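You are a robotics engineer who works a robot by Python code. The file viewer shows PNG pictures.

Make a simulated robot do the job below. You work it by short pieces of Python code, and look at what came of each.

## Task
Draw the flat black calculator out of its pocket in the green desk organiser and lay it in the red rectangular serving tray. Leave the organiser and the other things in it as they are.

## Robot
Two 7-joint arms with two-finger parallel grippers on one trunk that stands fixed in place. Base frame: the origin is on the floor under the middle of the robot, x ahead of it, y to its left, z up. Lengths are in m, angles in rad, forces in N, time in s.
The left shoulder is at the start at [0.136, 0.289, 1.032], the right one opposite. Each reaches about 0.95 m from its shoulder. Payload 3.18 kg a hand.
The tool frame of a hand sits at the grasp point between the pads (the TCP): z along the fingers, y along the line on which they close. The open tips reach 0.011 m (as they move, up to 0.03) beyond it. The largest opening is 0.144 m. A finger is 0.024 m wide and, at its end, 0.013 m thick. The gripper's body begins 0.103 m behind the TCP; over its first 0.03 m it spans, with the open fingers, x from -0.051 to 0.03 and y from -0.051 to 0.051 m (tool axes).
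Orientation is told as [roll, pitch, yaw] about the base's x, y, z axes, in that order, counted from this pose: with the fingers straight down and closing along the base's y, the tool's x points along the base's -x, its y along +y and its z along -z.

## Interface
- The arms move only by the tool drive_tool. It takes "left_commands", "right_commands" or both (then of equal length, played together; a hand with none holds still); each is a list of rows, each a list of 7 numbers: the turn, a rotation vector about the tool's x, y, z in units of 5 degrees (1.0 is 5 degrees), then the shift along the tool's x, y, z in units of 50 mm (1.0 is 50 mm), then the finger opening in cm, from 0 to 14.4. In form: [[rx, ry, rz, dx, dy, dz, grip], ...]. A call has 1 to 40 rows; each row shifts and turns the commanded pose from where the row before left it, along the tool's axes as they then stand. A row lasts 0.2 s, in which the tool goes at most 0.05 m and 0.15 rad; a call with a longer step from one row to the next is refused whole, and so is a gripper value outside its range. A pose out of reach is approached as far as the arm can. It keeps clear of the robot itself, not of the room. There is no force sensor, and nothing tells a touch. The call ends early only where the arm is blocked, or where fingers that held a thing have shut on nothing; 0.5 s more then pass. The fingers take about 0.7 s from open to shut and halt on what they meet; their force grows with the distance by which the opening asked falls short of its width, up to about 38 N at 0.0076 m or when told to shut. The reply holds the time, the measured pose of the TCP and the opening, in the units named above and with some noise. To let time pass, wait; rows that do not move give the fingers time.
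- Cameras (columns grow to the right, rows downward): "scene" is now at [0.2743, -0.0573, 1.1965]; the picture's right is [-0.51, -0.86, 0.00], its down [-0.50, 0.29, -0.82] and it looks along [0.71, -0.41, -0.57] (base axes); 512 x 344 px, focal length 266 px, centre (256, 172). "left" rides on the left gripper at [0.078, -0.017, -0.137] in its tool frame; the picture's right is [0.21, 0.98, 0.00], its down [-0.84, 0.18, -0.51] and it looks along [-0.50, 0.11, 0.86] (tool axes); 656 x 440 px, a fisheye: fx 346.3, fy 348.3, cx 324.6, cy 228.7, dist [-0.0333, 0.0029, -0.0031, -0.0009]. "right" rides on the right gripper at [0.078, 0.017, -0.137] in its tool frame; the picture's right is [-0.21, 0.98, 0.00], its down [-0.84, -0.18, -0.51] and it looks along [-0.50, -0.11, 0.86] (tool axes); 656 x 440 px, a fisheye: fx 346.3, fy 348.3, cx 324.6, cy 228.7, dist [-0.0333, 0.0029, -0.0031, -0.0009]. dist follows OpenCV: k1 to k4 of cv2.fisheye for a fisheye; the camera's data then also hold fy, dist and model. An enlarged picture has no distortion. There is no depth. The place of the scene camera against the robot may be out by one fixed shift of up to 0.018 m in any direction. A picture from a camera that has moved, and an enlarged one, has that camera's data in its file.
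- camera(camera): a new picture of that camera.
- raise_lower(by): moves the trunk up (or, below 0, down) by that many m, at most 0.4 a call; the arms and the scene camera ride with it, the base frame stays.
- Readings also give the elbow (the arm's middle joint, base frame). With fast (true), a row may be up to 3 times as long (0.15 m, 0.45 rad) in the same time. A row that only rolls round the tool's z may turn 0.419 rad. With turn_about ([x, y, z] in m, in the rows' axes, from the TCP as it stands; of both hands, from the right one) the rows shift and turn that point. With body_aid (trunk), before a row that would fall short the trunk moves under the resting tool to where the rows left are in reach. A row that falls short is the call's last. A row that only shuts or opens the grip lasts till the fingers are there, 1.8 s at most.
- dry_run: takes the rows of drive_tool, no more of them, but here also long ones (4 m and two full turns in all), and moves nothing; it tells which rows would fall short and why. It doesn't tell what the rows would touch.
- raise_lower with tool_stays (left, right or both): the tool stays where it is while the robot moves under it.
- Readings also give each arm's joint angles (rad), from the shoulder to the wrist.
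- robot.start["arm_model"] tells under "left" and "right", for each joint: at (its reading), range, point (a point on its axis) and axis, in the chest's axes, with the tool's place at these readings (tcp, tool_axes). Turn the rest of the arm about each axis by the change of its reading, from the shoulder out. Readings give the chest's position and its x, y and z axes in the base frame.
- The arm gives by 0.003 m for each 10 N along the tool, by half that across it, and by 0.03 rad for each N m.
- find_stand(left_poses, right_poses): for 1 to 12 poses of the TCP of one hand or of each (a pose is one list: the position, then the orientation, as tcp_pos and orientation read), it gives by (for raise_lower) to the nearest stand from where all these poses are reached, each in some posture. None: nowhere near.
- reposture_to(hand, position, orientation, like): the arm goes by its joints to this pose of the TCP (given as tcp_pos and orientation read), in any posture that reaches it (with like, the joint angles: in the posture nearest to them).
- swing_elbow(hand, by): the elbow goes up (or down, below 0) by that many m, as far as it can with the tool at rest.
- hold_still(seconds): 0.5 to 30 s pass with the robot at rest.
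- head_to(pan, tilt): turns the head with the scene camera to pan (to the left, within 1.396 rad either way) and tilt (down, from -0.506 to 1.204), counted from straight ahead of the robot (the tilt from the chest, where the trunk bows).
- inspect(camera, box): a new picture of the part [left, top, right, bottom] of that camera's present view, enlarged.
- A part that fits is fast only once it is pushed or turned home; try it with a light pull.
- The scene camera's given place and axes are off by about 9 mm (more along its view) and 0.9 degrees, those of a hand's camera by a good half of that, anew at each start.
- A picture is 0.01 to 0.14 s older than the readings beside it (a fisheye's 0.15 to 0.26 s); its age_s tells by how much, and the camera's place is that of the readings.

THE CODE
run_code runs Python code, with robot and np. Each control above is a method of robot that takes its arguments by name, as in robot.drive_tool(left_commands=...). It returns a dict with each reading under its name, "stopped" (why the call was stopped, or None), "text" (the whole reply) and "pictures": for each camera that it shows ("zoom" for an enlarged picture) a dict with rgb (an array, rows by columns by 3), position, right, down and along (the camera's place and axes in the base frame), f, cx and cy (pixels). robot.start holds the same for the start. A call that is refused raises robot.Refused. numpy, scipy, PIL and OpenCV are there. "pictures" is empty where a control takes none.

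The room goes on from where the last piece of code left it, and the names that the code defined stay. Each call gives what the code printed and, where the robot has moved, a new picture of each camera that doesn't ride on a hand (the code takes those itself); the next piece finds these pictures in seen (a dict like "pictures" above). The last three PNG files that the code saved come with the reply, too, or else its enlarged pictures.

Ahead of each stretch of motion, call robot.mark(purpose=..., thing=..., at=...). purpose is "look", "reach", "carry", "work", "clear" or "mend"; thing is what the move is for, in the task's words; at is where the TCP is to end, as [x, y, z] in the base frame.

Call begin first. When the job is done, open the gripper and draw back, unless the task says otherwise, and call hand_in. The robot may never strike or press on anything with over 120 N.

Request:
begin()

```text
The code runs in /workdir/runs/start0.
time_s: 0.0
left_tcp_pos: [0.4143, -0.0618, 1.2486]
left_orientation: [-0.002, 0.0, 0.0]
left_grip_width: 0.1438
left_joint angles: [2.96, -0.103, -1.435, 0.99, -1.892, 2.745, -2.953]
left_elbow: [0.3425, 0.2231, 1.3293]
right_tcp_pos: [0.4004, -0.506, 1.2041]
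right_orientation: [-0.001, -0.001, -0.003]
right_grip_width: 0.1436
right_joint angles: [0.677, 2.41, 0.194, 1.546, -1.731, 2.571, 2.239]
right_elbow: [0.0965, -0.5272, 1.3057]
trunk travel left (down, up): [-0.12, 0.25]
chest position: [0.1179, 0.0006, 1.0404]
chest axes: [[0.9088, -0.0004, -0.4172], [0.0004, 1.0, 0.0], [0.4172, -0.0002, 0.9088]]
head pan, tilt: [-0.531, 0.611]
at 0 s; pictures: scene
```

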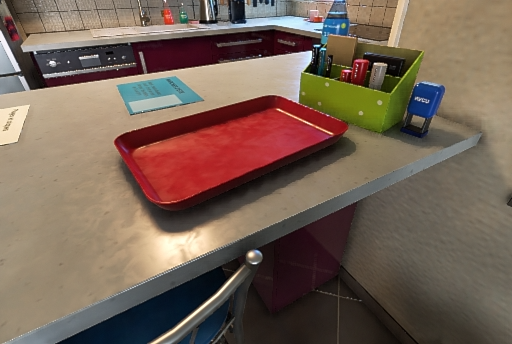

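```python
from PIL import Image
import json
def save(p,name):
    Image.fromarray(np.asarray(p['rgb']).astype(np.uint8)).save(name)
def info(p):
    return {k:(np.round(v,4).tolist() if not isinstance(v,str) else v) for k,v in p.items() if k!='rgb'}
print({k:v for k,v in robot.start.items() if k not in('pictures','text')})
S0=robot.start['pictures']['scene'];print(info(S0))
z=robot.inspect(camera='scene',box=[285,15,455,145])
Z0=z['pictures']['zoom'];print(info(Z0),Z0['rgb'].shape);save(Z0,'z0.png')
L0=robot.camera(camera='left')['pictures']['left'];R0=robot.camera(camera='right')['pictures']['right']
print(info(L0),info(R0));save(L0,'l0.png');save(R0,'r0.png')
```

```text
{'stopped': None, 'time_s': 0.0, 'left_tcp_pos': [0.4143, -0.0618, 1.2486], 'left_orientation': [-0.002, 0.0, 0.0], 'left_grip_width': 0.1438, 'left_joint angles': [2.96, -0.103, -1.435, 0.99, -1.892, 2.745, -2.953], 'left_elbow': [0.3425, 0.2231, 1.3293], 'right_tcp_pos': [0.4004, -0.506, 1.2041], 'right_orientation': [-0.001, -0.001, -0.003], 'right_grip_width': 0.1436, 'right_joint angles': [0.677, 2.41, 0.194, 1.546, -1.731, 2.571, 2.239], 'right_elbow': [0.0965, -0.5272, 1.3057], 'trunk travel left (down, up)': [-0.12, 0.25], 'chest position': [0.1179, 0.0006, 1.0404], 'chest axes': [[0.9088, -0.0004, -0.4172], [0.0004, 1.0, 0.0], [0.4172, -0.0002, 0.9088]], 'head pan, tilt': [-0.531, 0.611], 'arm_model': {'left': {'at': [2.96008, -0.1021, -1.43518, 0.99013, -1.89229, 2.74488, -2.95275], 'range': [[-1.15192, 2.96706], [-0.40143, 2.56563], [-2.56563, 2.56563], [0.03491, 2.51327], [-2.86234, 2.86234], [-2.86234, 2.86234], [-3.00197, 3.00197]], 'point': [[0.02, 0.2156, 0.0], [0.02, 0.2886, 0.0], [0.0396, 0.2774, 0.1069], [0.0807, 0.2206, 0.3538], [0.085, 0.1403, 0.4317], [0.0786, -0.0608, 0.54], [0.1015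, -0.0609, 0.49]], 'axis': [[0.0, -1.0, 0.0], [-0.9836, 0.0, 0.1806], [-0.1796, 0.1019, -0.9784], [0.972, -0.1345, -0.1925], [0.0279, 0.88, -0.4741], [-0.0604, 0.8512, 0.5214], [-0.417, 0.0012, 0.9089]], 'slides': [False, False, False, False, False, False, False], 'tcp': [0.1833, -0.0611, 0.3118], 'tool_axes': [[-0.9089, -0.0001, -0.417], [0.0005, 1.0, -0.0011], [0.417, -0.0012, -0.9089]]}, 'right': {'at': [0.67632, 2.41047, 0.19286, 1.54584, -1.73119, 2.57122, 2.23978], 'range': [[-1.15192, 2.96706], [-0.40143, 2.56563], [-2.56563, 2.56563], [0.03491, 2.51327], [-2.86234, 2.86234], [-2.86234, 2.86234], [-3.00197, 3.00197]], 'point': [[0.02, -0.2156, 0.0], [0.02, -0.2886, 0.0], [-0.0309, -0.3615, 0.0634], [-0.1282, -0.5272, 0.2337], [-0.0709, -0.5346, 0.3296], [0.083, -0.5058, 0.496], [0.106, -0.5058, 0.446]], 'axis': [[0.0, -1.0, 0.0], [-0.7799, 0.0, -0.6259], [-0.4659, -0.6677, 0.5806], [-0.5597, 0.7306, 0.3911], [0.6734, 0.126, 0.7284], [0.827, 0.5357, -0.1706], [0.4173, 0.0001, -0.9088]], 'slides': [False, False, False, False, False, False, False], 'tcp': [0.1878, -0.5058, 0.2679], 'tool_axes': [[-0.9088, 0.002, -0.4173], [0.0018, 1.0, 0.0009], [0.4173, 0.0001, -0.9088]]}}}
{'position': [0.2743, -0.0573, 1.1965], 'right': [-0.5057, -0.8627, 0.0], 'down': [-0.4953, 0.2904, -0.8188], 'along': [0.7063, -0.4141, -0.5741], 'f': 266.2, 'cx': 256.0, 'cy': 172.0, 'age_s': 0.024}
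{'position': [0.2743, -0.0573, 1.1965], 'right': [-0.5057, -0.8627, 0.0], 'down': [-0.4953, 0.2904, -0.8188], 'along': [0.7063, -0.4141, -0.5741], 'f': 704.5, 'cx': -45.7, 'cy': 415.4, 'age_s': 0.024} (344, 512, 3)
{'position': [0.3364, -0.0771, 1.3831], 'right': [-0.2089, 0.978, -0.0023], 'down': [0.8432, 0.1813, 0.5061], 'along': [0.4954, 0.1038, -0.8625], 'f': 346.3, 'cx': 324.6, 'cy': 228.7, 'fy': 348.3, 'dist': [-0.0333, 0.0029, -0.0031, -0.0009], 'model': 'fisheye', 'age_s': 0.195} {'position': [0.3221, -0.4895, 1.3429], 'right': [0.2121, 0.9773, -0.0], 'down': [0.8413, -0.1826, 0.5088], 'along': [0.4971, -0.108, -0.8609], 'f': 346.3, 'cx': 324.6, 'cy': 228.7, 'fy': 348.3, 'dist': [-0.0333, 0.0029, -0.0031, -0.0009], 'model': 'fisheye', 'age_s': 0.236}
at 0 s; pictures: z0.png, l0.png, r0.png
```

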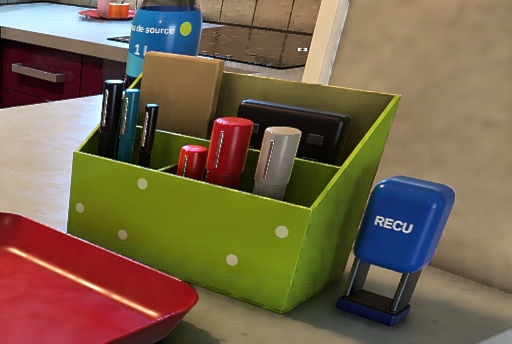

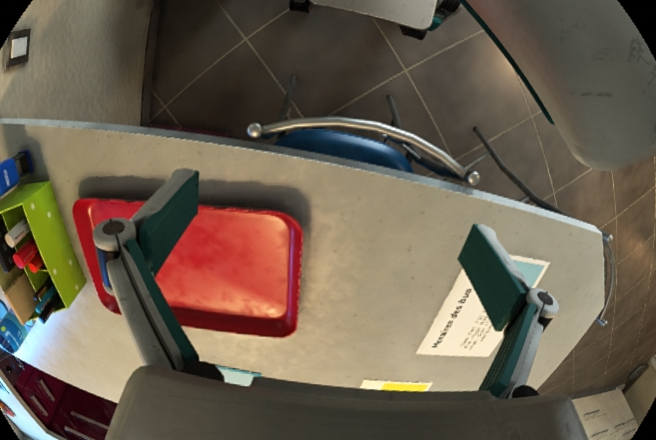

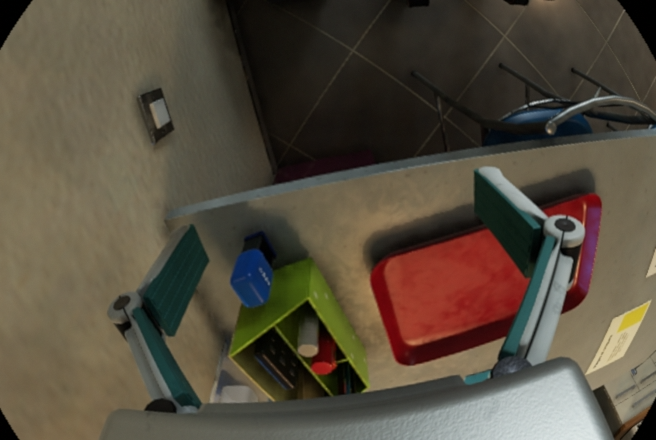

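```python
ZR=robot.inspect(camera='right',box=[200,240,400,420])['pictures']['zoom'];print(info(ZR),ZR['rgb'].shape);save(ZR,'zr.png')
ZL=robot.inspect(camera='left',box=[0,150,160,350])['pictures']['zoom'];print(info(ZL),ZL['rgb'].shape);save(ZL,'zl.png')
Z1=robot.inspect(camera='scene',box=[340,30,430,90])['pictures']['zoom'];print(info(Z1));save(Z1,'z1.png')
```

```text
{'position': [0.3221, -0.4895, 1.3429], 'right': [0.2121, 0.9773, -0.0], 'down': [0.8413, -0.1826, 0.5088], 'along': [0.4971, -0.108, -0.8609], 'f': 962.2, 'cx': 414.2, 'cy': -4.3, 'age_s': 0.236} (656, 656, 3)
{'position': [0.3364, -0.0771, 1.3831], 'right': [-0.2089, 0.978, -0.0023], 'down': [0.8432, 0.1813, 0.5061], 'along': [0.4954, 0.1038, -0.8625], 'f': 611.0, 'cx': 973.6, 'cy': 258.1, 'age_s': 0.195} (656, 656, 3)
{'position': [0.2743, -0.0573, 1.1965], 'right': [-0.5057, -0.8627, 0.0], 'down': [-0.4953, 0.2904, -0.8188], 'along': [0.7063, -0.4141, -0.5741], 'f': 1514.6, 'cx': -477.9, 'cy': 809.2, 'age_s': 0.024}
at 0 s; pictures: zr.png, zl.png, z1.png
```

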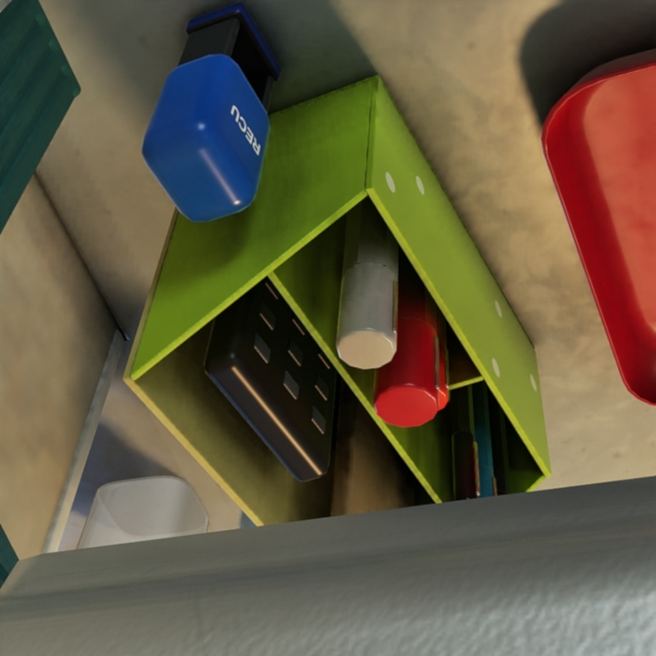

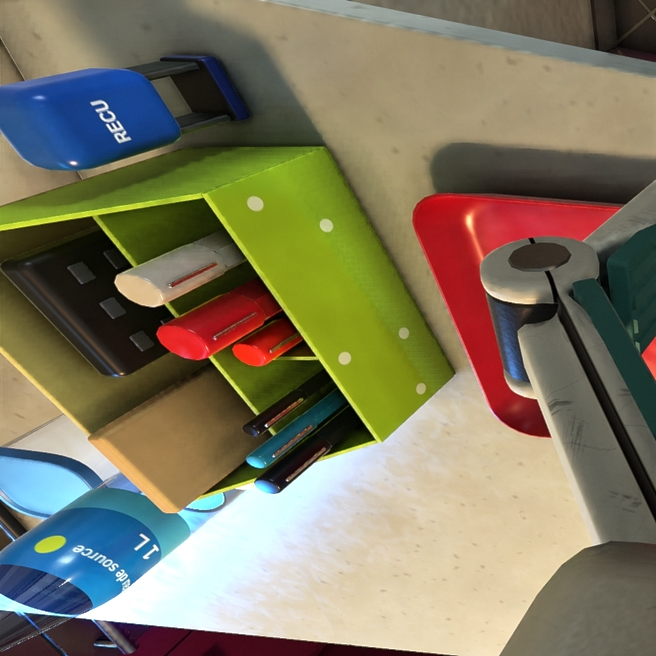

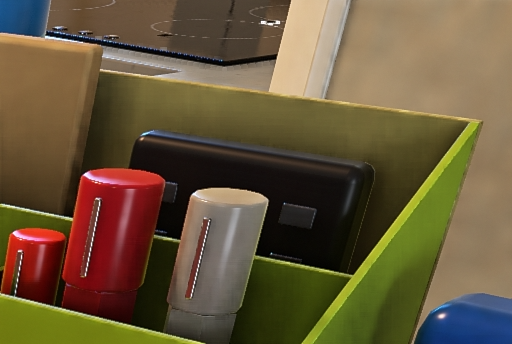

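```python
import cv2
def ray(p,u,v):
    if p.get('model')=='fisheye':
        K=np.array([[p['f'],0,p['cx']],[0,p['fy'],p['cy']],[0,0,1.]])
        x,y=cv2.fisheye.undistortPoints(np.array([[[u,v]]],float),K,np.array(p['dist'],float))[0,0]
    else:
        x=(u-p['cx'])/p['f'];y=(v-p['cy'])/p['f']
    d=x*np.array(p['right'])+y*np.array(p['down'])+np.array(p['along'])
    return np.array(p['position'],float),d/np.linalg.norm(d)
def proj(p,X):
    d=np.array(X,float)-np.array(p['position'])
    c=np.array([d@np.array(p['right']),d@np.array(p['down']),d@np.array(p['along'])])
    if p.get('model')=='fisheye':
        r=np.hypot(c[0],c[1]);th=np.arctan2(r,c[2]);k=p['dist']
        td=th*(1+k[0]*th**2+k[1]*th**4+k[2]*th**6+k[3]*th**8)
        return np.array([p['cx']+p['f']*td*c[0]/r,p['cy']+p['fy']*td*c[1]/r])
    return np.array([p['cx']+p['f']*c[0]/c[2],p['cy']+p['f']*c[1]/c[2]])
def tri(obs):
    A=np.zeros((3,3));b=np.zeros(3);rs=[]
    for p,u,v in obs:
        o,d=ray(p,u,v);M=np.eye(3)-np.outer(d,d);A+=M;b+=M@o;rs.append((o,M))
    X=np.linalg.solve(A,b)
    return X,[round(float(np.linalg.norm(M@(X-o))),4) for o,M in rs]
def onz(p,u,v,z):
    o,d=ray(p,u,v);return o+d*(z-o[2])/d[2]
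np.set_printoptions(precision=4,suppress=True)
P={'Abot':[(Z0,285,313),(ZR,378,75),(ZL,327,147)],
'Atop':[(Z0,311,209),(ZR,369,189),(ZL,205,194)],
'Btop':[(Z1,481,121),(ZR,124,378)],
'Ftop':[(Z0,73,152),(ZR,550,476),(ZL,381,442)],
'Fbot':[(Z0,67,233),(ZR,535,345),(ZL,456,374)],
'div':[(Z0,340,167),(ZR,271,273),(ZL,95,215)],
'calcN':[(Z1,368,166),(ZR,212,365),(ZL,5,265)],
'calcF':[(Z1,146,133),(ZR,309,477),(ZL,115,374)],
'white':[(Z1,229,196),(ZR,365,349),(ZL,137,289)],
'red':[(Z1,123,177),(ZR,405,406),(ZL,183,341)],
'key':[(Z1,297,215),(ZR,262,348),(ZL,81,272)],
}
for k,o in P.items(): print(k,*tri(o))
```

```text
Abot [ 0.6103 -0.5696  0.9156] [0.0136, 0.0039, 0.0154]
Atop [ 0.6129 -0.5712  1.0045] [0.0117, 0.0033, 0.0139]
Btop [ 0.6225 -0.6768  1.0829] [0.0017, 0.0017]
Ftop [ 0.8513 -0.5211  1.002 ] [0.0121, 0.003, 0.0144]
Fbot [ 0.8449 -0.5179  0.9175] [0.0135, 0.0042, 0.0168]
div [ 0.6302 -0.621   1.027 ] [0.0111, 0.0044, 0.0132]
calcN [ 0.6549 -0.6508  1.0569] [0.0116, 0.0032, 0.0143]
calcF [ 0.746  -0.6311  1.0551] [0.0121, 0.0035, 0.015]
white [ 0.6635 -0.5833  1.0523] [0.0112, 0.003, 0.0135]
red [ 0.7067 -0.5744  1.0516] [0.0116, 0.0033, 0.0142]
key [ 0.6689 -0.6349  1.0383] [0.0118, 0.003, 0.0141]
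at 0 s; pictures: none, as the robot has not moved
```

```python
ZR2=robot.inspect(camera='right',box=[225,305,335,405])['pictures']['zoom'];save(ZR2,'zr2.png')
ZL2=robot.inspect(camera='left',box=[0,210,60,320])['pictures']['zoom'];save(ZL2,'zl2.png')
Z2=robot.inspect(camera='scene',box=[100,80,360,270])['pictures']['zoom'];save(Z2,'z2.png')
```

```text
at 0 s; pictures: zr2.png, zl2.png, z2.png
```

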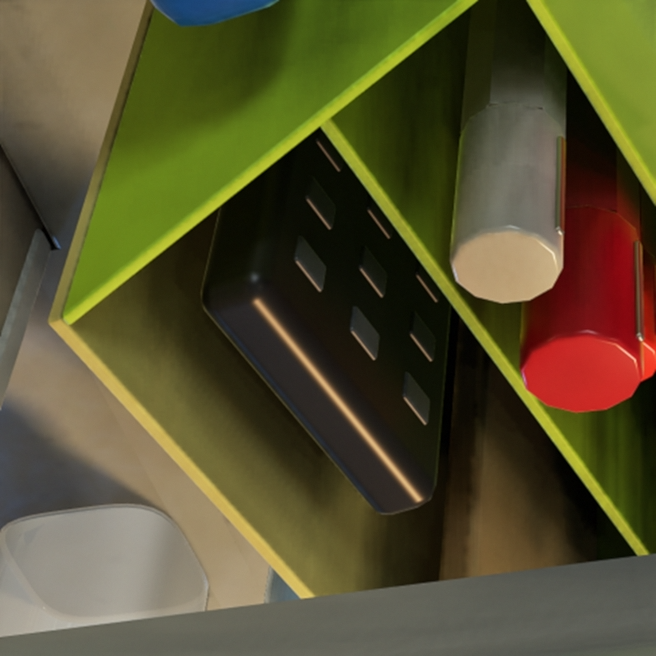

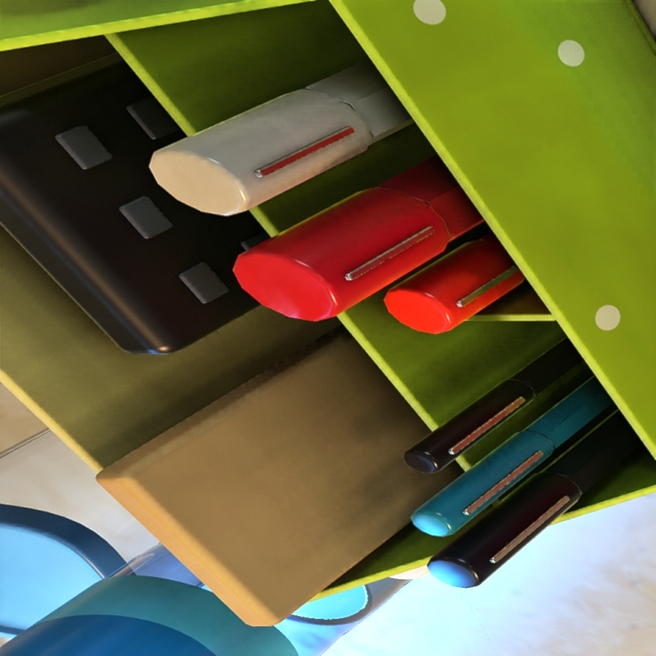

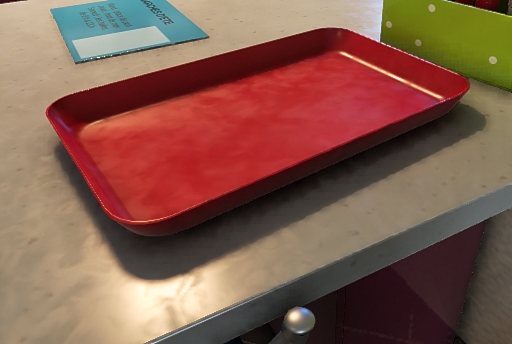

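```python
from scipy.optimize import least_squares
from scipy.spatial.transform import Rotation as Rot
P={'Abot':[(Z0,285,313),(ZR,378,75),(ZL,327,147)],
'Atop':[(Z0,311,209),(ZR,369,189),(ZL,205,194)],
'Btop':[(Z1,481,121),(ZR2,51,321)],
'Ftop':[(Z0,73,152),(ZR,550,476),(ZL,381,442)],
'Fbot':[(Z0,67,233),(ZR,535,345),(ZL,456,374)],
'div':[(Z1,356,276),(ZR2,327,121),(ZL2,110,35)],
'white':[(Z1,229,196),(ZR2,507,265),(ZL2,198,181)],
'red':[(Z1,123,177),(ZR2,581,372),(ZL2,284,284)],
'red2':[(Z1,37,235),(ZL2,418,310)],
'key1':[(Z1,297,215),(ZR2,310,263),(ZL2,83,147)],
'key2':[(ZR2,364,332),(ZL2,145,217)],
'key3':[(ZR2,416,399),(ZL2,203,283)],
'key4':[(ZR2,320,204),(ZL2,151,119)],
'dot1':[(Z0,282,232),(ZR,390,182),(ZL,255,204)],
'dot2':[(Z0,232,260),(ZR,420,185),(ZL,326,225.5)],
'dot3':[(Z0,142.5,184),(ZR,496,368),(ZL,345,359)],
'dot4':[(Z0,122.5,235),(ZR,498,308),(ZL,404,333)],
'dot5':[(Z0,80,208),(ZR,533,383),(ZL,421,389)],
'ball':[(Z2,299,320),(R0,551,128),(L0,254.5,130.5)],
}
def camid(p):
    if 'cid' in p: return p['cid']
    pos=np.array(p['position'])
    for i,q in enumerate([S0,R0,L0]):
        if np.linalg.norm(pos-np.array(q['position']))<0.003: return i
def corr(p,c):
    q=dict(p);M=np.array([p['right'],p['down'],p['along']]).T
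    M2=M@Rot.from_rotvec(c[3:6]).as_matrix()
    q['position']=np.array(p['position'])+M@c[:3];q['right'],q['down'],q['along']=M2.T
    return q
def bundle(P,extra=None):
    keys=list(P);X0=np.array([tri(P[k])[0] for k in keys])
    sd=np.array([[.012]*3+[.012]*3,[.004]*3+[.007]*3,[.004]*3+[.007]*3])
    def res(x):
        C=x[:18].reshape(3,6);X=x[18:].reshape(-1,3);r=list((C/sd).ravel())
        for k,Xk in zip(keys,X):
            for p,u,v in P[k]:
                q=corr(p,C[camid(p)]);o,d=ray(q,u,v);e=Xk-o;e/=np.linalg.norm(e)
                r+=list((e-d)/0.0015)
        D=dict(zip(keys,X))
        if extra: r+=extra(D)
        return np.array(r)
    s=least_squares(res,np.r_[np.zeros(18),X0.ravel()],loss='soft_l1')
    return s.x[:18].reshape(3,6),dict(zip(keys,s.x[18:].reshape(-1,3))),s
def extra(D):
    return list((D['Atop']-D['Abot'])[:2]/.001)+list((D['Ftop']-D['Fbot'])[:2]/.001)+[(D['Atop']-D['Ftop'])[2]/.001,(D['Abot']-D['Fbot'])[2]/.001]
C,D,s=bundle(P,extra);print(C,s.cost)
for k in D:print(k,D[k])
def cc(p): return corr(p,C[camid(p)])
eu=D['Ftop']-D['Atop'];eu[2]=0;eu/=np.linalg.norm(eu);ev=np.array([eu[1],-eu[0],0]);O=D['Abot'].copy()
print(eu,np.degrees(np.arctan2(eu[1],eu[0])))
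def loc(X): d=X-O;return np.array([d@eu,d@ev,d[2]])
for k in D:print(k,loc(D[k]))
for k,o in {'calcN':[(Z1,368,166),(ZR,212,365),(ZL,5,265)],'calcF':[(Z1,146,133),(ZR,309,477),(ZL,115,374)],'nb':[(Z1,101,46),(ZL2,98,476)],'nb2':[(Z0,146,52),(ZL2,270,626)]}.items():
    X,e=tri([(cc(p),u,v) for p,u,v in o]);print(k,X,loc(X),e)
```

```text
[[-0.007   0.0083  0.005  -0.0004 -0.0207  0.0025]
 [ 0.0004 -0.001   0.     -0.0018 -0.0013 -0.0029]
 [-0.0012  0.0009 -0.0012 -0.0018 -0.0053  0.001 ]] 15.644630305434251
Abot [ 0.625  -0.5768  0.8989]
Atop [ 0.6257 -0.5771  0.9919]
Btop [ 0.6512 -0.6928  1.0613]
Ftop [ 0.8691 -0.5237  0.9917]
Fbot [ 0.8688 -0.5235  0.899 ]
div [ 0.6449 -0.6297  1.0146]
white [ 0.6786 -0.5892  1.0409]
red [ 0.7226 -0.5801  1.0409]
red2 [ 0.7586 -0.5761  1.0112]
key1 [ 0.6859 -0.6446  1.0253]
key2 [ 0.7152 -0.6383  1.0254]
key3 [ 0.7448 -0.6318  1.0257]
key4 [ 0.6859 -0.6446  1.0059]
dot1 [ 0.6437 -0.572   0.9685]
dot2 [ 0.6805 -0.5641  0.9322]
dot3 [ 0.7843 -0.5418  0.9776]
dot4 [ 0.7987 -0.539   0.9224]
dot5 [ 0.8556 -0.5269  0.9364]
ball [ 0.4825 -0.1586  0.8826]
[0.9767 0.2146 0.    ] 12.38918069733437
Abot [0. 0. 0.]
Atop [0.0006 0.0005 0.093 ]
Btop [0.0007 0.119  0.1623]
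Ftop [0.2498 0.0005 0.0928]
Fbot [0.2495 0.0003 0.0001]
div [0.008  0.0559 0.1157]
white [0.0496 0.0236 0.142 ]
red [0.0945 0.0241 0.1419]
red2 [0.1306 0.028  0.1123]
key1 [0.0449 0.0793 0.1264]
key2 [0.0748 0.0794 0.1264]
key3 [0.1052 0.0794 0.1268]
key4 [0.0449 0.0793 0.107 ]
dot1 [ 0.0192 -0.0006  0.0696]
dot2 [ 0.0569 -0.0005  0.0332]
dot3 [0.163  0.     0.0787]
dot4 [0.1777 0.0003 0.0235]
dot5 [0.2359 0.0008 0.0375]
ball [-0.0495 -0.439  -0.0163]
calcN [ 0.6718 -0.6617  1.0442] [0.0275 0.093  0.1453] [0.0008, 0.0009, 0.0002]
calcF [ 0.7652 -0.6401  1.0433] [0.1233 0.092  0.1444] [0.0011, 0.0005, 0.0008]
nb [ 0.7951 -0.6345  1.0755] [0.1538 0.0929 0.1766] [0.0001, 0.0001]
nb2 [ 0.875  -0.6104  1.0756] [0.237  0.0865 0.1767] [0.0, 0.0]
at 0 s; pictures: none, as the robot has not moved
```

```python
F1=robot.inspect(camera='right',box=[90,210,240,360])['pictures']['zoom'];save(F1,'f1.png')
F2=robot.inspect(camera='right',box=[455,150,605,300])['pictures']['zoom'];save(F2,'f2.png')
F3=robot.inspect(camera='left',box=[60,160,320,350])['pictures']['zoom'];save(F3,'f3.png')
zt=0.899
print('counter corner',onz(cc(R0),165,215,zt),onz(cc(S0),481,133,zt), onz(cc(ZR),126,340,zt))
print('edge',onz(cc(R0),400,165,zt),onz(cc(L0),400,168,zt))
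print('wall floor',onz(cc(R0),275,178,0),onz(cc(R0),236,20,0))
```

```text
counter corner [ 0.5011 -0.7869  0.899 ] [ 0.5075 -0.7763  0.899 ] [ 0.8038 -0.7948  0.899 ]
edge [ 0.5007 -0.4224  0.899 ] [0.4899 0.0673 0.899 ]
wall floor [ 0.8143 -0.8123  0.    ] [ 0.1378 -0.7957  0.    ]
at 0 s; pictures: f1.png, f2.png, f3.png
```

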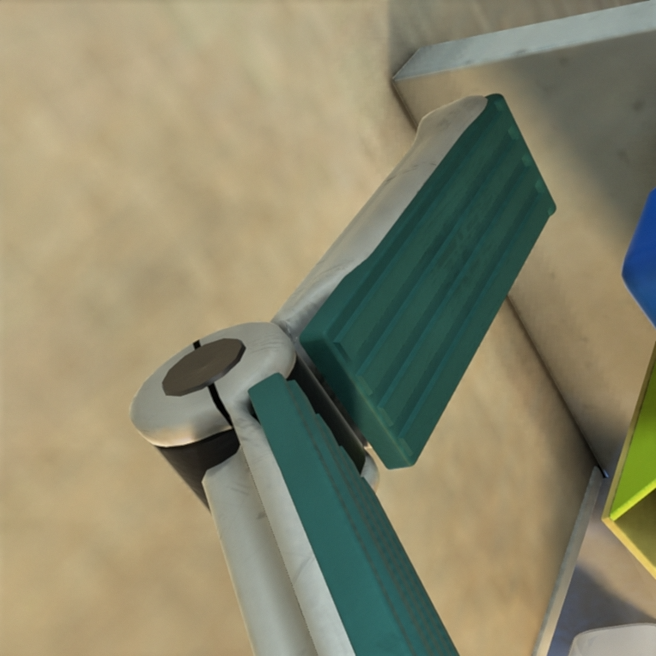

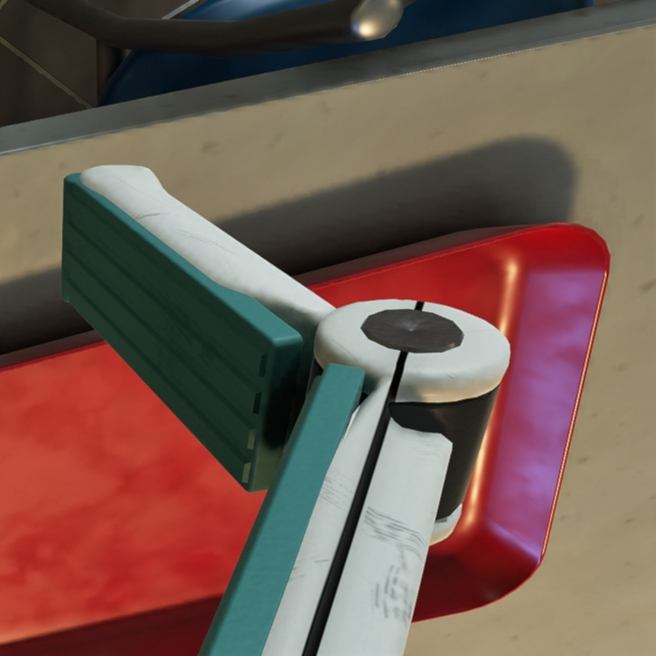

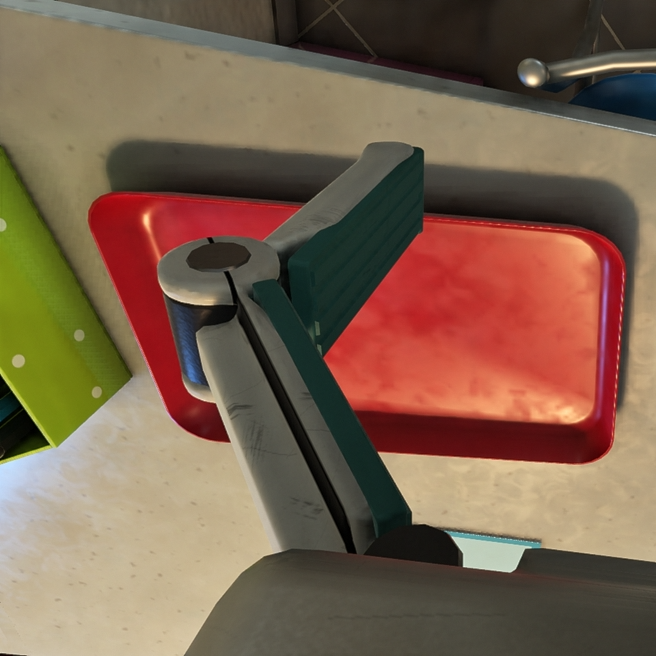

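```python
R_0=np.diag([-1.,1,-1])
def Rof(o): return Rot.from_euler('xyz',o).as_matrix()@R_0
def oof(R): return Rot.from_matrix(R@R_0.T).as_euler('xyz')
st=robot.start
def pose(r,h='right'): return np.array(r[h+'_tcp_pos']),Rof(r[h+'_orientation'])
p0,Rt0=pose(st)
def ontool(p,u,v,ax,val,ps=(p0,Rt0)):
    o,d=ray(p,u,v);o=ps[1].T@(o-ps[0]);d=ps[1].T@d
    return o+d*(val-o[ax])/d[ax]
print('cam in tool',Rt0.T@(np.array(R0['position'])-p0))
for n,(p,u,v) in {'tip in':(F1,501,95),'tip out':(F1,422,118),'pad base':(F1,318,335),'joint':(F1,203,367),'joint out':(F1,131,412),'neck':(F1,272,320),'tip in2':(F2,65,177),'tip out2':(F2,150,168),'pad base2':(F2,275,340),'joint2':(F2,412,330),'joint out2':(F2,510,350),'neck2':(F2,334,307)}.items():
    print(n,ontool(p,u,v,0,0.012))
for n,(p,u,v) in {'tip in':(F1,556,208),'pad base':(F1,413,464),'tip in2':(F2,63,298),'pad base2':(F2,248,491)}.items():
    print(n,ontool(p,u,v,0,-0.012))
# tray
for z in (0.92,0.925,0.93,0.935):
    print(z,'near-left',onz(cc(Z2),128,222,z),onz(cc(F3),615,240,z),onz(cc(F2),598,232,z))
    print(z,'near-right',onz(cc(Z2),468,88,z),onz(cc(F3),96,197,z),onz(cc(ZR),553,108,z))
    print(z,'far-left',onz(cc(Z2),49,104,z),onz(cc(F3),606,457,z))
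    print(z,'far-right',onz(cc(Z2),333,28,z),onz(cc(F3),183,432,z),onz(cc(ZR),638,401,z))
```

```text
cam in tool [ 0.0782  0.0161 -0.1389]
tip in [ 0.012  -0.0651  0.0036]
tip out [ 0.012  -0.0774  0.0008]
pad base [ 0.012  -0.0675 -0.0505]
joint [ 0.012  -0.0805 -0.0528]
joint out [ 0.012  -0.0855 -0.0585]
neck [ 0.012  -0.0759 -0.046 ]
tip in2 [0.012  0.0741 0.0042]
tip out2 [0.012  0.0864 0.0014]
pad base2 [ 0.012   0.0761 -0.05  ]
joint2 [ 0.012   0.089  -0.0524]
joint out2 [ 0.012   0.0944 -0.0585]
neck2 [ 0.012   0.0852 -0.0456]
tip in [-0.012  -0.0663  0.0058]
pad base [-0.012  -0.0684 -0.0486]
tip in2 [-0.012   0.0748  0.0055]
pad base2 [-0.012   0.0768 -0.0486]
0.92 near-left [ 0.6146 -0.0695  0.92  ] [ 0.5966 -0.0693  0.92  ] [ 0.6041 -0.056   0.92  ]
0.92 near-right [ 0.6538 -0.4951  0.92  ] [ 0.6457 -0.4913  0.92  ] [ 0.652  -0.4834  0.92  ]
0.92 far-left [ 0.8799 -0.0366  0.92  ] [ 0.857 -0.035  0.92 ]
0.92 far-right [ 0.9277 -0.4705  0.92  ] [ 0.9135 -0.4687  0.92  ] [ 0.9111 -0.4614  0.92  ]
0.925 near-left [ 0.6083 -0.0692  0.925 ] [ 0.5938 -0.0694  0.925 ] [ 0.6007 -0.0611  0.925 ]
0.925 near-right [ 0.6467 -0.4867  0.925 ] [ 0.6423 -0.4869  0.925 ] [ 0.648  -0.4835  0.925 ]
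0.925 far-left [ 0.8686 -0.0368  0.925 ] [ 0.8514 -0.0355  0.925 ]
0.925 far-right [ 0.9155 -0.4627  0.925 ] [ 0.9073 -0.4645  0.925 ] [ 0.9041 -0.4617  0.925 ]
0.93 near-left [ 0.602  -0.0688  0.93  ] [ 0.591  -0.0695  0.93  ] [ 0.5974 -0.0663  0.93  ]
0.93 near-right [ 0.6397 -0.4784  0.93  ] [ 0.639  -0.4824  0.93  ] [ 0.6441 -0.4836  0.93  ]
0.93 far-left [ 0.8574 -0.0371  0.93  ] [ 0.8458 -0.036   0.93  ]
0.93 far-right [ 0.9033 -0.4548  0.93  ] [ 0.9011 -0.4603  0.93  ] [ 0.8972 -0.462   0.93  ]
0.935 near-left [ 0.5957 -0.0685  0.935 ] [ 0.5882 -0.0696  0.935 ] [ 0.594  -0.0714  0.935 ]
0.935 near-right [ 0.6326 -0.4701  0.935 ] [ 0.6357 -0.478   0.935 ] [ 0.6402 -0.4836  0.935 ]
0.935 far-left [ 0.8461 -0.0374  0.935 ] [ 0.8402 -0.0364  0.935 ]
0.935 far-right [ 0.8911 -0.4469  0.935 ] [ 0.8949 -0.4561  0.935 ] [ 0.8902 -0.4623  0.935 ]
at 0 s; pictures: none, as the robot has not moved
```

```python
def W(u,v,z): return O+u*eu+v*ev+np.array([0,0,z])
ez=np.array([0,0,1.])
def Rgrasp(al):
    a=np.sin(al)*ev-np.cos(al)*ez;y=eu;x=np.cross(y,a);return np.array([x,y,a]).T
def rows_from(poses,grips,start):
    p,R=start;rows=[]
    for (q,Q),g in zip(poses,grips):
        rv=Rot.from_matrix(R.T@Q).as_rotvec();d=R.T@(q-p)
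        rows.append([*(np.degrees(rv)/5),*(d/0.05),g]);p,R=q,Q
    return [[float(x) for x in r] for r in rows]
def slerp(Ra,Rb,s): return Ra@Rot.from_rotvec(s*Rot.from_matrix(Ra.T@Rb).as_rotvec()).as_matrix()
def sm(t): return t*t*(3-2*t)
al=np.radians(40);Rg=Rgrasp(al)
Tg=W(0.075,0.088,0.117);pg=Tg-0.0245*Rg[:,2];ppre=pg-0.085*Rg[:,2]
print(pg,ppre,oof(Rg))
N=18
poses=[(p0+(ppre-p0)*sm(i/N)+ez*0.025*np.sin(np.pi*sm(i/N)),slerp(Rt0,Rg,sm(i/N))) for i in range(1,N+1)]
rows=rows_from(poses,np.linspace(14.4,10.8,N),(p0,Rt0))
r=robot.dry_run(right_commands=rows);print(r)
for yaw in (0,-30,-60,-96):
    Rp=Rot.from_rotvec(ez*np.radians(yaw)).as_matrix()@Rot.from_rotvec(eu*np.pi/2).as_matrix()@Rg
    h=Rp[:,2].copy();h[2]=0;h/=np.linalg.norm(h)
    pp=np.array([0.74,-0.23,0.912])-0.043*h-0.0245*Rp[:,2]
    pl=pg+0.16*ez
    ps=poses[2::3]+[(pg,Rg),(pl,Rg)]+[(pl+(pp+0.06*ez-pl)*s,slerp(Rg,Rp,s)) for s in np.linspace(.125,1,8)]+[(pp,Rp)]
    r=robot.dry_run(right_commands=rows_from(ps,[10.8]*len(ps),(p0,Rt0)));print(yaw,r['text'])
```

```text
[ 0.7138 -0.6313  1.0347] [ 0.7021 -0.5779  1.0998] [ 0.     -0.6981 -1.3546]
{'stopped': None, 'text': 'right hand would fall short: row 11, 12, 13, 14, 15, 16, 17 (row 11: joint 5, 7 at its end (1 is at the shoulder); short by 0.009 m and 0.035 rad; another posture of the arm reaches the last pose; with body_aid the robot looks for a place from which the rows are in reach)', 'right hand would fall short': 'row 11, 12, 13, 14, 15, 16, 17 (row 11: joint 5, 7 at its end (1 is at the shoulder); short by 0.009 m and 0.035 rad; another posture of the arm reaches the last pose; with body_aid the robot looks for a place from which the rows are in reach)', 'pictures': {}}
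0 right hand would fall short: row 4, 5, 6, 7, 8, 9, 10, 11, 12, 13, 14, 15, 16, 17 (row 4: joint 5, 7 at its end (1 is at the shoulder); short by 0.035 m and 0.157 rad; another posture of the arm reaches the last pose; with body_aid the robot looks for a place from which the rows are in reach)
-30 right hand would fall short: row 4, 5, 6, 7, 8, 9, 10, 11, 12, 13, 14, 15, 16, 17 (row 4: joint 5, 7 at its end (1 is at the shoulder); short by 0.035 m and 0.157 rad; another posture of the arm reaches the last pose; with body_aid the robot looks for a place from which the rows are in reach)
-60 right hand would fall short: row 4, 5, 6, 7, 8, 9, 10, 11, 12, 13, 14, 15, 16, 17 (row 4: joint 5, 7 at its end (1 is at the shoulder); short by 0.035 m and 0.157 rad; another posture of the arm reaches the last pose; with body_aid the robot looks for a place from which the rows are in reach)
-96 right hand would fall short: row 4, 5, 6, 7, 8, 9, 10, 11, 12, 13, 14, 15, 16, 17 (row 4: joint 5, 7 at its end (1 is at the shoulder); short by 0.035 m and 0.157 rad; another posture of the arm reaches the last pose; with body_aid the robot looks for a place from which the rows are in reach)
at 0 s; pictures: scene
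```

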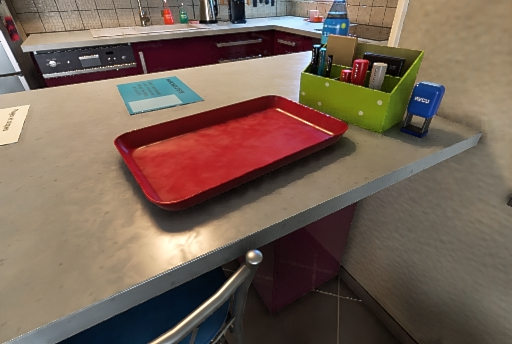

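```python
AM=st['arm_model']['right']
q0=np.array(AM['at']);rng=np.array(AM['range']);PT=np.array(AM['point']);AX=np.array(AM['axis']);AX/=np.linalg.norm(AX,axis=1)[:,None]
cp=np.array(st['chest position']);CA=np.array(st['chest axes']).T
TA=np.array(AM['tool_axes']).T
def rod(a,t):
    K=np.array([[0,-a[2],a[1]],[a[2],0,-a[0]],[-a[1],a[0],0]]);return np.eye(3)+np.sin(t)*K+(1-np.cos(t))*K@K
def fk(q,cp=cp,CA=CA):
    R=CA.copy();t=cp.copy();pts=[];axs=[]
    for i in range(7):
        pts.append(R@PT[i]+t);axs.append(R@AX[i])
        Ri=rod(AX[i],q[i]-q0[i]);t=t+R@(PT[i]-Ri@PT[i]);R=R@Ri
    return R@np.array(AM['tcp'])+t,R@TA,np.array(pts),np.array(axs)
p,R,pts,axs=fk(q0);print(p,R,pts,axs,sep='\n')
def ik(p,R,q,it=80,m=0.03,**k):
    q=np.array(q,float)
    for _ in range(it):
        pc,Rc,pts,axs=fk(q,**k)
        e=np.r_[p-pc,0.3*Rot.from_matrix(R@Rc.T).as_rotvec()]
        if np.linalg.norm(e)<3e-4: return q,True
        J=np.r_[np.cross(axs,pc-pts).T,0.3*axs.T]
        free=np.ones(7,bool)
        for _2 in range(3):
            Jf=J*free;dq=Jf.T@np.linalg.solve(Jf@Jf.T+1e-4*np.eye(6),e)
            bad=((q<=rng[:,0]+m+1e-9)&(dq<0))|((q>=rng[:,1]-m-1e-9)&(dq>0))
            if not bad.any():break
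            free&=~bad
        dq*=min(1,0.4/(np.abs(dq).max()+1e-9));q=np.clip(q+dq,rng[:,0]+m,rng[:,1]-m)
    return q,False
rs=np.random.RandomState(0)
def allik(p,R,n=60):
    out=[]
    for i in range(n):
        q,ok=ik(p,R,q0 if i==0 else rs.uniform(rng[:,0],rng[:,1]))
        if ok: out.append(q)
    return sorted(out,key=lambda q:np.linalg.norm(q-q0))
flip=np.diag([-1.,-1,1])
np.set_printoptions(precision=3,suppress=True,linewidth=160)
for nm,R in (('B',Rg),('A',Rg@flip)):
    print(nm)
    for q in allik(pg,R)[:25]: print(q,round(np.linalg.norm(q-q0),2),fk(q)[2][3])
```

```text
[ 0.4001 -0.5053  1.2055]
[[-1.      0.0024  0.0001]
 [ 0.0024  1.      0.0001]
 [-0.0001  0.0001 -1.    ]]
[[ 0.136  -0.215   1.0321]
 [ 0.136  -0.288   1.0321]
 [ 0.1161 -0.3609  1.1109]
 [ 0.0987 -0.5266  1.3063]
 [ 0.1908 -0.534   1.3695]
 [ 0.4001 -0.5053  1.4565]
 [ 0.4001 -0.5053  1.4015]]
[[-0.0004 -1.      0.    ]
 [-0.9699  0.0004 -0.2434]
 [-0.1815 -0.6676  0.722 ]
 [-0.3452  0.7307  0.5889]
 [ 0.916   0.1256  0.381 ]
 [ 0.6806  0.5354 -0.5001]
 [ 0.0001  0.0001 -1.    ]]
B
[1.719 0.346 0.047 1.241 1.269 2.829 2.471] 3.82 [ 0.473 -0.413  0.967]
[1.721 0.311 0.098 1.241 1.273 2.753 2.506] 3.84 [ 0.477 -0.402  0.966]
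[1.804 0.046 0.5   1.241 1.193 2.251 2.698] 3.99 [ 0.497 -0.32   0.988]
[ 1.906 -0.094  0.759  1.241  1.098  1.976  2.802] 4.11 [ 0.501 -0.276  1.02 ]
[ 2.112 -0.236  1.165  1.241  0.909  1.61   2.972] 4.31 [ 0.493 -0.231  1.084]
[ 2.112 -0.236  1.166  1.241  0.909  1.61   2.972] 4.31 [ 0.493 -0.231  1.084]
[ 2.112 -0.236  1.166  1.241  0.909  1.61   2.972] 4.31 [ 0.493 -0.231  1.084]
[ 2.113 -0.237  1.168  1.242  0.908  1.608  2.972] 4.31 [ 0.493 -0.231  1.085]
[-0.571  2.265  1.181  1.241 -2.749  2.211 -2.387] 5.02 [ 0.357 -0.549  1.16 ]
[ 2.384 -0.281  1.636  1.24  -1.826 -1.274  0.783] 5.41 [ 0.469 -0.217  1.164]
[ 2.074 -0.219  1.097  1.241 -1.19  -1.667  0.807] 5.48 [ 0.495 -0.236  1.073]
[ 2.067 -0.215  1.084  1.24  -1.175 -1.677  0.811] 5.49 [ 0.496 -0.237  1.071]
[ 1.95  -0.136  0.855  1.24  -0.88  -1.883  0.903] 5.57 [ 0.5   -0.262  1.034]
[ 1.916 -0.104  0.782  1.24  -0.779 -1.953  0.944] 5.6 [ 0.501 -0.272  1.023]
[ 1.903 -0.091  0.754  1.241 -0.737 -1.982  0.962] 5.61 [ 0.501 -0.276  1.019]
[ 2.544  0.883 -1.913  1.241 -2.795  2.241 -2.413] 5.77 [ 0.359 -0.551  1.154]
[ 2.523  0.887 -1.876  1.24  -2.831  2.263 -2.434] 5.77 [ 0.36  -0.551  1.15 ]
[ 2.523  0.887 -1.875  1.241 -2.832  2.264 -2.435] 5.77 [ 0.36  -0.552  1.15 ]
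[ 2.613  0.864 -2.037  1.24  -2.674  2.162 -2.345] 5.77 [ 0.355 -0.547  1.169]
[-0.216  2.536  0.369  1.242  2.215 -1.637  2.078] 5.85 [ 0.343 -0.486  1.259]
[-0.217  2.536  0.37   1.241  2.215 -1.638  2.078] 5.85 [ 0.343 -0.486  1.258]
[-0.216  2.536  0.37   1.241  2.215 -1.638  2.078] 5.85 [ 0.343 -0.486  1.258]
[ 2.849  0.719 -2.535  1.24  -2.174  1.822 -2.119] 5.91 [ 0.344 -0.514  1.229]
[-0.271  2.448  0.548  1.241  2.135 -1.777  2.148] 5.91 [ 0.344 -0.508  1.237]
[ 1.761  0.14   0.349  1.24  -0.048 -2.424  1.35 ] 5.92 [ 0.492 -0.35   0.975]
A
[-0.216  2.536  0.37   1.241 -1.909  1.638  1.096] 1.77 [ 0.343 -0.486  1.258]
[-0.216  2.536  0.37   1.241 -1.909  1.638  1.095] 1.77 [ 0.343 -0.486  1.258]
[-0.216  2.536  0.37   1.241 -1.909  1.638  1.096] 1.77 [ 0.343 -0.486  1.258]
[-0.216  2.536  0.37   1.24  -1.909  1.638  1.095] 1.77 [ 0.343 -0.486  1.258]
[-0.216  2.536  0.37   1.24  -1.909  1.638  1.095] 1.77 [ 0.343 -0.486  1.258]
[-0.23   2.51   0.419  1.24  -1.966  1.677  1.083] 1.78 [ 0.343 -0.493  1.253]
[-0.459  2.305  0.972  1.241 -2.546  2.078  0.864] 2.19 [ 0.351 -0.541  1.184]
[-0.528  2.278  1.104  1.241 -2.674  2.162  0.797] 2.35 [ 0.355 -0.547  1.169]
[-0.586  2.262  1.208  1.241 -2.775  2.228  0.74 ] 2.49 [ 0.358 -0.55   1.157]
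[-0.603  2.257  1.239  1.242 -2.806  2.247  0.723] 2.53 [ 0.359 -0.551  1.153]
[ 2.527  0.887 -1.882  1.241 -2.825  2.26   0.711] 3.71 [ 0.36  -0.551  1.151]
[ 2.85   0.718 -2.536  1.24  -2.173  1.821  1.023] 4.17 [ 0.344 -0.514  1.229]
[ 1.719  0.343  0.051  1.241  1.27   2.823 -0.668] 4.8 [ 0.473 -0.412  0.967]
[ 1.719  0.345  0.047  1.241  1.269  2.828 -0.67 ] 4.8 [ 0.473 -0.413  0.967]
[ 1.719  0.345  0.047  1.241  1.268  2.829 -0.671] 4.8 [ 0.473 -0.413  0.967]
[ 2.751 -0.128  2.306  1.241 -0.129  1.002  0.595] 4.8 [ 0.417 -0.265  1.265]
[ 1.956 -0.141  0.867  1.241  1.052  1.871 -0.297] 4.83 [ 0.5   -0.261  1.036]
[ 2.67  -0.189  2.143  1.241  0.094  1.035  0.448] 4.85 [ 0.431 -0.245  1.243]
[-0.964  2.253  1.859  1.241  2.808  2.645  0.278] 5.48 [ 0.383 -0.552  1.085]
[-0.955  2.251  1.845  1.241  2.827  2.634  0.292] 5.48 [ 0.382 -0.552  1.087]
[ 2.172  0.888 -1.271  1.241  2.794  2.653  0.268] 5.58 [ 0.384 -0.552  1.084]
[-0.216  2.536  0.37   1.241  2.215 -1.638 -1.064] 6.72 [ 0.343 -0.486  1.258]
[-0.216  2.536  0.37   1.241  2.215 -1.638 -1.063] 6.72 [ 0.343 -0.486  1.258]
[-0.216  2.536  0.37   1.241  2.215 -1.638 -1.064] 6.72 [ 0.343 -0.486  1.258]
[-0.216  2.536  0.37   1.241  2.215 -1.638 -1.064] 6.72 [ 0.343 -0.486  1.258]
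at 0 s; pictures: none, as the robot has not moved
```

```python
al=np.radians(48);Rg=Rgrasp(al)@flip
Tg=W(0.075,0.089,0.119);pg=Tg-0.0245*Rg[:,2];ppre=pg-0.04*Rg[:,2]+0.04*ez
N=18
poses=[(p0+(ppre-p0)*sm(i/N)+ez*0.025*np.sin(np.pi*sm(i/N)),slerp(Rt0,Rg,i/N)) for i in range(1,N+1)]
for yaw in (0,-30,-60,-96):
    Rp=Rot.from_rotvec(ez*np.radians(yaw)).as_matrix()@Rot.from_rotvec(eu*np.pi/2).as_matrix()@Rg
    h=Rp[:,2].copy();h[2]=0;h/=np.linalg.norm(h)
    pp=np.array([0.74,-0.23,0.912])-0.043*h-0.0245*Rp[:,2]
    pl=pg+0.16*ez
    ps=poses[2::3]+[(pg,Rg),((pl+pg)/2,Rg),(pl,Rg)]+[(pl+(pp+0.06*ez-pl)*s,slerp(Rg,Rp,s)) for s in np.linspace(.125,1,8)]+[(pp,Rp)]
    r=robot.dry_run(right_commands=rows_from(ps,[10.8]*len(ps),(p0,Rt0)));print(yaw,r['text'])
    q=q0
    for i,(p,R) in enumerate(ps):
        q,ok=ik(p,R,q)
        if yaw==0 or i>8:print(i,ok,q,fk(q)[2][3],fk(q)[2][5])
```

```text
0 right hand would fall short: row 12, 13, 14, 15, 16, 17, 18 (row 12: joint 2, 5 at its end (1 is at the shoulder); short by 0.041 m and 0.175 rad; another posture of the arm reaches the last pose; with body_aid the robot looks for a place from which the rows are in reach)
0 True [ 0.561  2.518  0.176  1.511 -1.752  2.533  1.923] [ 0.127 -0.496  1.332] [ 0.443 -0.479  1.45 ]
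1 True [ 0.354  2.536  0.296  1.405 -1.929  2.546  1.621] [ 0.189 -0.488  1.333] [ 0.51  -0.459  1.434]
2 True [ 0.115  2.536  0.453  1.275 -2.123  2.505  1.363] [ 0.258 -0.484  1.315] [ 0.581 -0.445  1.402]
3 True [-0.099  2.536  0.588  1.179 -2.247  2.358  1.191] [ 0.315 -0.481  1.286] [ 0.642 -0.435  1.353]
4 True [-0.23   2.53   0.651  1.167 -2.299  2.154  1.081] [ 0.345 -0.482  1.261] [ 0.675 -0.427  1.302]
5 True [-0.229  2.482  0.656  1.297 -2.351  1.989  0.983] [ 0.339 -0.496  1.253] [ 0.667 -0.419  1.269]
6 True [-0.319  2.393  0.664  1.35  -2.398  1.895  1.097] [ 0.345 -0.522  1.22 ] [ 0.673 -0.448  1.202]
7 True [-0.243  2.476  0.653  1.197 -2.342  1.951  0.911] [ 0.341 -0.498  1.25 ] [ 0.673 -0.448  1.282]
8 True [-0.273  2.536  0.819  0.956 -2.496  2.118  0.615] [ 0.354 -0.477  1.256] [ 0.673 -0.448  1.362]
9 True [-0.405  2.536  1.107  0.855 -2.672  2.363  0.438] [ 0.379 -0.472  1.233] [ 0.686 -0.44   1.37 ]
10 False [-0.515  2.536  1.352  0.805 -2.832  2.58   0.305] [ 0.397 -0.47   1.212] [ 0.694 -0.439  1.368]
11 False [-0.588  2.536  1.484  0.784 -2.832  2.697  0.278] [ 0.407 -0.47   1.196] [ 0.703 -0.442  1.357]
12 False [-0.654  2.536  1.571  0.766 -2.718  2.723  0.337] [ 0.416 -0.47   1.18 ] [ 0.714 -0.447  1.338]
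13 False [-0.701  2.536  1.571  0.749 -2.424  2.614  0.503] [ 0.423 -0.47   1.167] [ 0.728 -0.453  1.31 ]
14 False [-0.735  2.536  1.496  0.732 -2.036  2.438  0.684] [ 0.428 -0.47   1.155] [ 0.744 -0.459  1.274]
15 False [-0.796  2.536  1.459  0.724 -1.72   2.29   0.806] [ 0.435 -0.47   1.136] [ 0.76  -0.462  1.228]
16 False [-0.871  2.536  1.428  0.73  -1.424  2.142  0.893] [ 0.442 -0.47   1.112] [ 0.774 -0.461  1.174]
17 False [-1.011  2.536  1.571  0.75  -1.536  2.111  0.881] [ 0.45  -0.47   1.073] [ 0.784 -0.453  1.116]
-30 every row is in reach
9 True [-0.359  2.536  1.012  0.891 -2.562  2.307  0.571] [ 0.371 -0.474  1.242] [ 0.681 -0.439  1.369]
10 True [-0.431  2.53   1.17   0.858 -2.584  2.447  0.586] [ 0.383 -0.474  1.228] [ 0.687 -0.437  1.369]
11 True [-0.487  2.509  1.28   0.869 -2.504  2.495  0.697] [ 0.388 -0.479  1.214] [ 0.69  -0.439  1.36 ]
12 True [-0.575  2.46   1.443  0.926 -2.422  2.497  0.868] [ 0.393 -0.493  1.191] [ 0.691 -0.444  1.341]
13 True [-0.711  2.401  1.658  1.021 -2.331  2.442  1.094] [ 0.398 -0.511  1.155] [ 0.689 -0.449  1.314]
14 True [-0.897  2.35   1.902  1.14  -2.222  2.328  1.35 ] [ 0.402 -0.526  1.109] [ 0.685 -0.452  1.277]
15 True [-1.116  2.322  2.142  1.269 -2.102  2.162  1.606] [ 0.403 -0.536  1.056] [ 0.679 -0.452  1.231]
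16 True [-1.1    2.22   1.922  1.396 -1.626  1.694  1.893] [ 0.379 -0.56   1.053] [ 0.671 -0.447  1.177]
17 True [-1.12   2.17   1.776  1.456 -1.507  1.504  1.901] [ 0.366 -0.571  1.043] [ 0.671 -0.447  1.117]
-60 every row is in reach
9 True [-0.336  2.527  0.983  0.938 -2.543  2.295  0.677] [ 0.365 -0.477  1.245] [ 0.677 -0.435  1.367]
10 True [-0.369  2.505  1.08   0.968 -2.478  2.372  0.842] [ 0.368 -0.482  1.237] [ 0.675 -0.427  1.365]
11 True [-0.427  2.447  1.225  1.05  -2.417  2.4    1.071] [ 0.369 -0.498  1.22 ] [ 0.668 -0.423  1.355]
12 True [-0.53   2.367  1.423  1.175 -2.352  2.369  1.36 ] [ 0.369 -0.521  1.19 ] [ 0.656 -0.421  1.337]
13 True [-0.689  2.286  1.656  1.331 -2.273  2.27   1.695] [ 0.371 -0.543  1.149] [ 0.64  -0.418  1.31 ]
14 True [-0.89   2.22   1.889  1.503 -2.184  2.105  2.048] [ 0.37  -0.56   1.102] [ 0.62  -0.412  1.273]
15 True [-1.111  2.174  2.09   1.683 -2.107  1.882  2.401] [ 0.364 -0.572  1.054] [ 0.597 -0.401  1.229]
16 True [-1.098  2.079  1.926  1.86  -1.905  1.432  2.818] [ 0.338 -0.592  1.052] [ 0.572 -0.383  1.177]
17 True [-1.122  2.031  1.786  1.916 -1.885  1.241  2.884] [ 0.325 -0.601  1.042] [ 0.572 -0.383  1.117]
-96 right hand would fall short: row 17, 18 (row 17: joint 1, 7 at its end (1 is at the shoulder); short by 0.05 m and 0.244 rad; another posture of the arm reaches the last pose; with body_aid the robot looks for a place from which the rows are in reach)
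9 True [-0.319  2.522  0.962  0.992 -2.546  2.289  0.801] [ 0.361 -0.479  1.248] [ 0.674 -0.424  1.362]
10 True [-0.35   2.488  1.073  1.077 -2.517  2.371  1.077] [ 0.362 -0.488  1.239] [ 0.667 -0.405  1.357]
11 True [-0.413  2.425  1.237  1.205 -2.495  2.402  1.412] [ 0.362 -0.505  1.22 ] [ 0.653 -0.388  1.345]
12 True [-0.528  2.351  1.445  1.366 -2.477  2.381  1.798] [ 0.366 -0.525  1.189] [ 0.632 -0.371  1.327]
13 True [-0.691  2.291  1.671  1.548 -2.465  2.309  2.214] [ 0.372 -0.541  1.149] [ 0.606 -0.35   1.3  ]
14 True [-0.876  2.262  1.875  1.738 -2.477  2.204  2.643] [ 0.38  -0.55   1.108] [ 0.577 -0.326  1.265]
15 False [-1.122  2.303  2.123  1.91  -2.648  2.207  2.972] [ 0.399 -0.541  1.053] [ 0.548 -0.294  1.228]
16 False [-1.122  2.454  2.184  1.84  -2.832  2.411  2.972] [ 0.433 -0.499  1.056] [ 0.556 -0.252  1.249]
17 False [-1.122  2.465  2.083  1.821 -2.832  2.396  2.972] [ 0.436 -0.495  1.053] [ 0.574 -0.235  1.219]
at 0 s; pictures: scene
```

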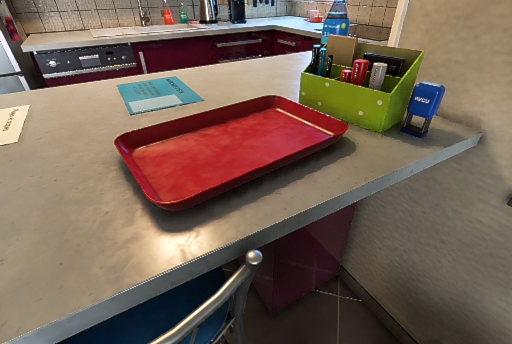

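```python
B=np.array([eu,ev,ez])
def raybox(o,d,lo,hi):
    o=B@(o-O);d=B@d;c=(lo+hi)/2;t0=(c-o)@d
    X=o+np.outer(np.linspace(t0-.15,t0+.15,1501),d)
    qq=np.maximum(lo-X,X-hi)
    return (np.linalg.norm(np.maximum(qq,0),axis=1)+np.minimum(qq.max(1),0)).min()
sil=[(Z1,375,178),(Z1,354,268),(Z1,133,152),(Z1,129,167),(Z1,160,130),(Z1,355,161),
(ZR2,219,214),(ZR2,203,288),(ZR2,215,321),(ZR2,368,504),(ZR2,450,330),(ZR2,437,480),
(ZL2,2,229),(ZL2,112,340),(ZL2,185,345),(ZL2,253,311),(ZL2,5,104),(ZL2,115,62)]
RY=[ray(cc(p),u,v) for p,u,v in sil]
def f(x):
    u0,u1,v0,v1,zt,r=x
    return [raybox(o,d,np.array([u0+r,v0+r,0]),np.array([u1-r,v1-r,zt-r]))-r for o,d in RY]+[(v0-0.0803),(r-0.006)*0.2]
s=least_squares(f,[.025,.125,.08,.097,.148,.006],diff_step=1e-3);print(s.x*1000,s.fun*1000)
def onpl(p,u,v,ax,val):
    o,d=ray(p,u,v);o=B@(o-O);d=B@d;return o+d*(val-o[ax])/d[ax]
print('side wall in/out', onpl(cc(Z1),469,122,1,0.116)*1000,onpl(cc(Z1),481,123,1,0.116)*1000,onpl(cc(ZR2),70,325,1,0.116)*1000,onpl(cc(ZR2),63,316,1,0.116)*1000)
```

```text
[ 26.655 123.772  80.207  99.134 146.399   2.779] [ 0.939  2.897 -0.461 -0.071 -0.163 -0.391  0.013 -0.183 -0.655  0.072  0.126  0.027  0.792  0.237 -0.403  0.833 -1.91  -1.753 -0.093 -0.644]
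side wall in/out [  3.998 116.    162.052] [ -0.392 116.    162.264] [  4.08  116.    161.957] [  0.929 116.    161.664]
at 0 s; pictures: none, as the robot has not moved
```

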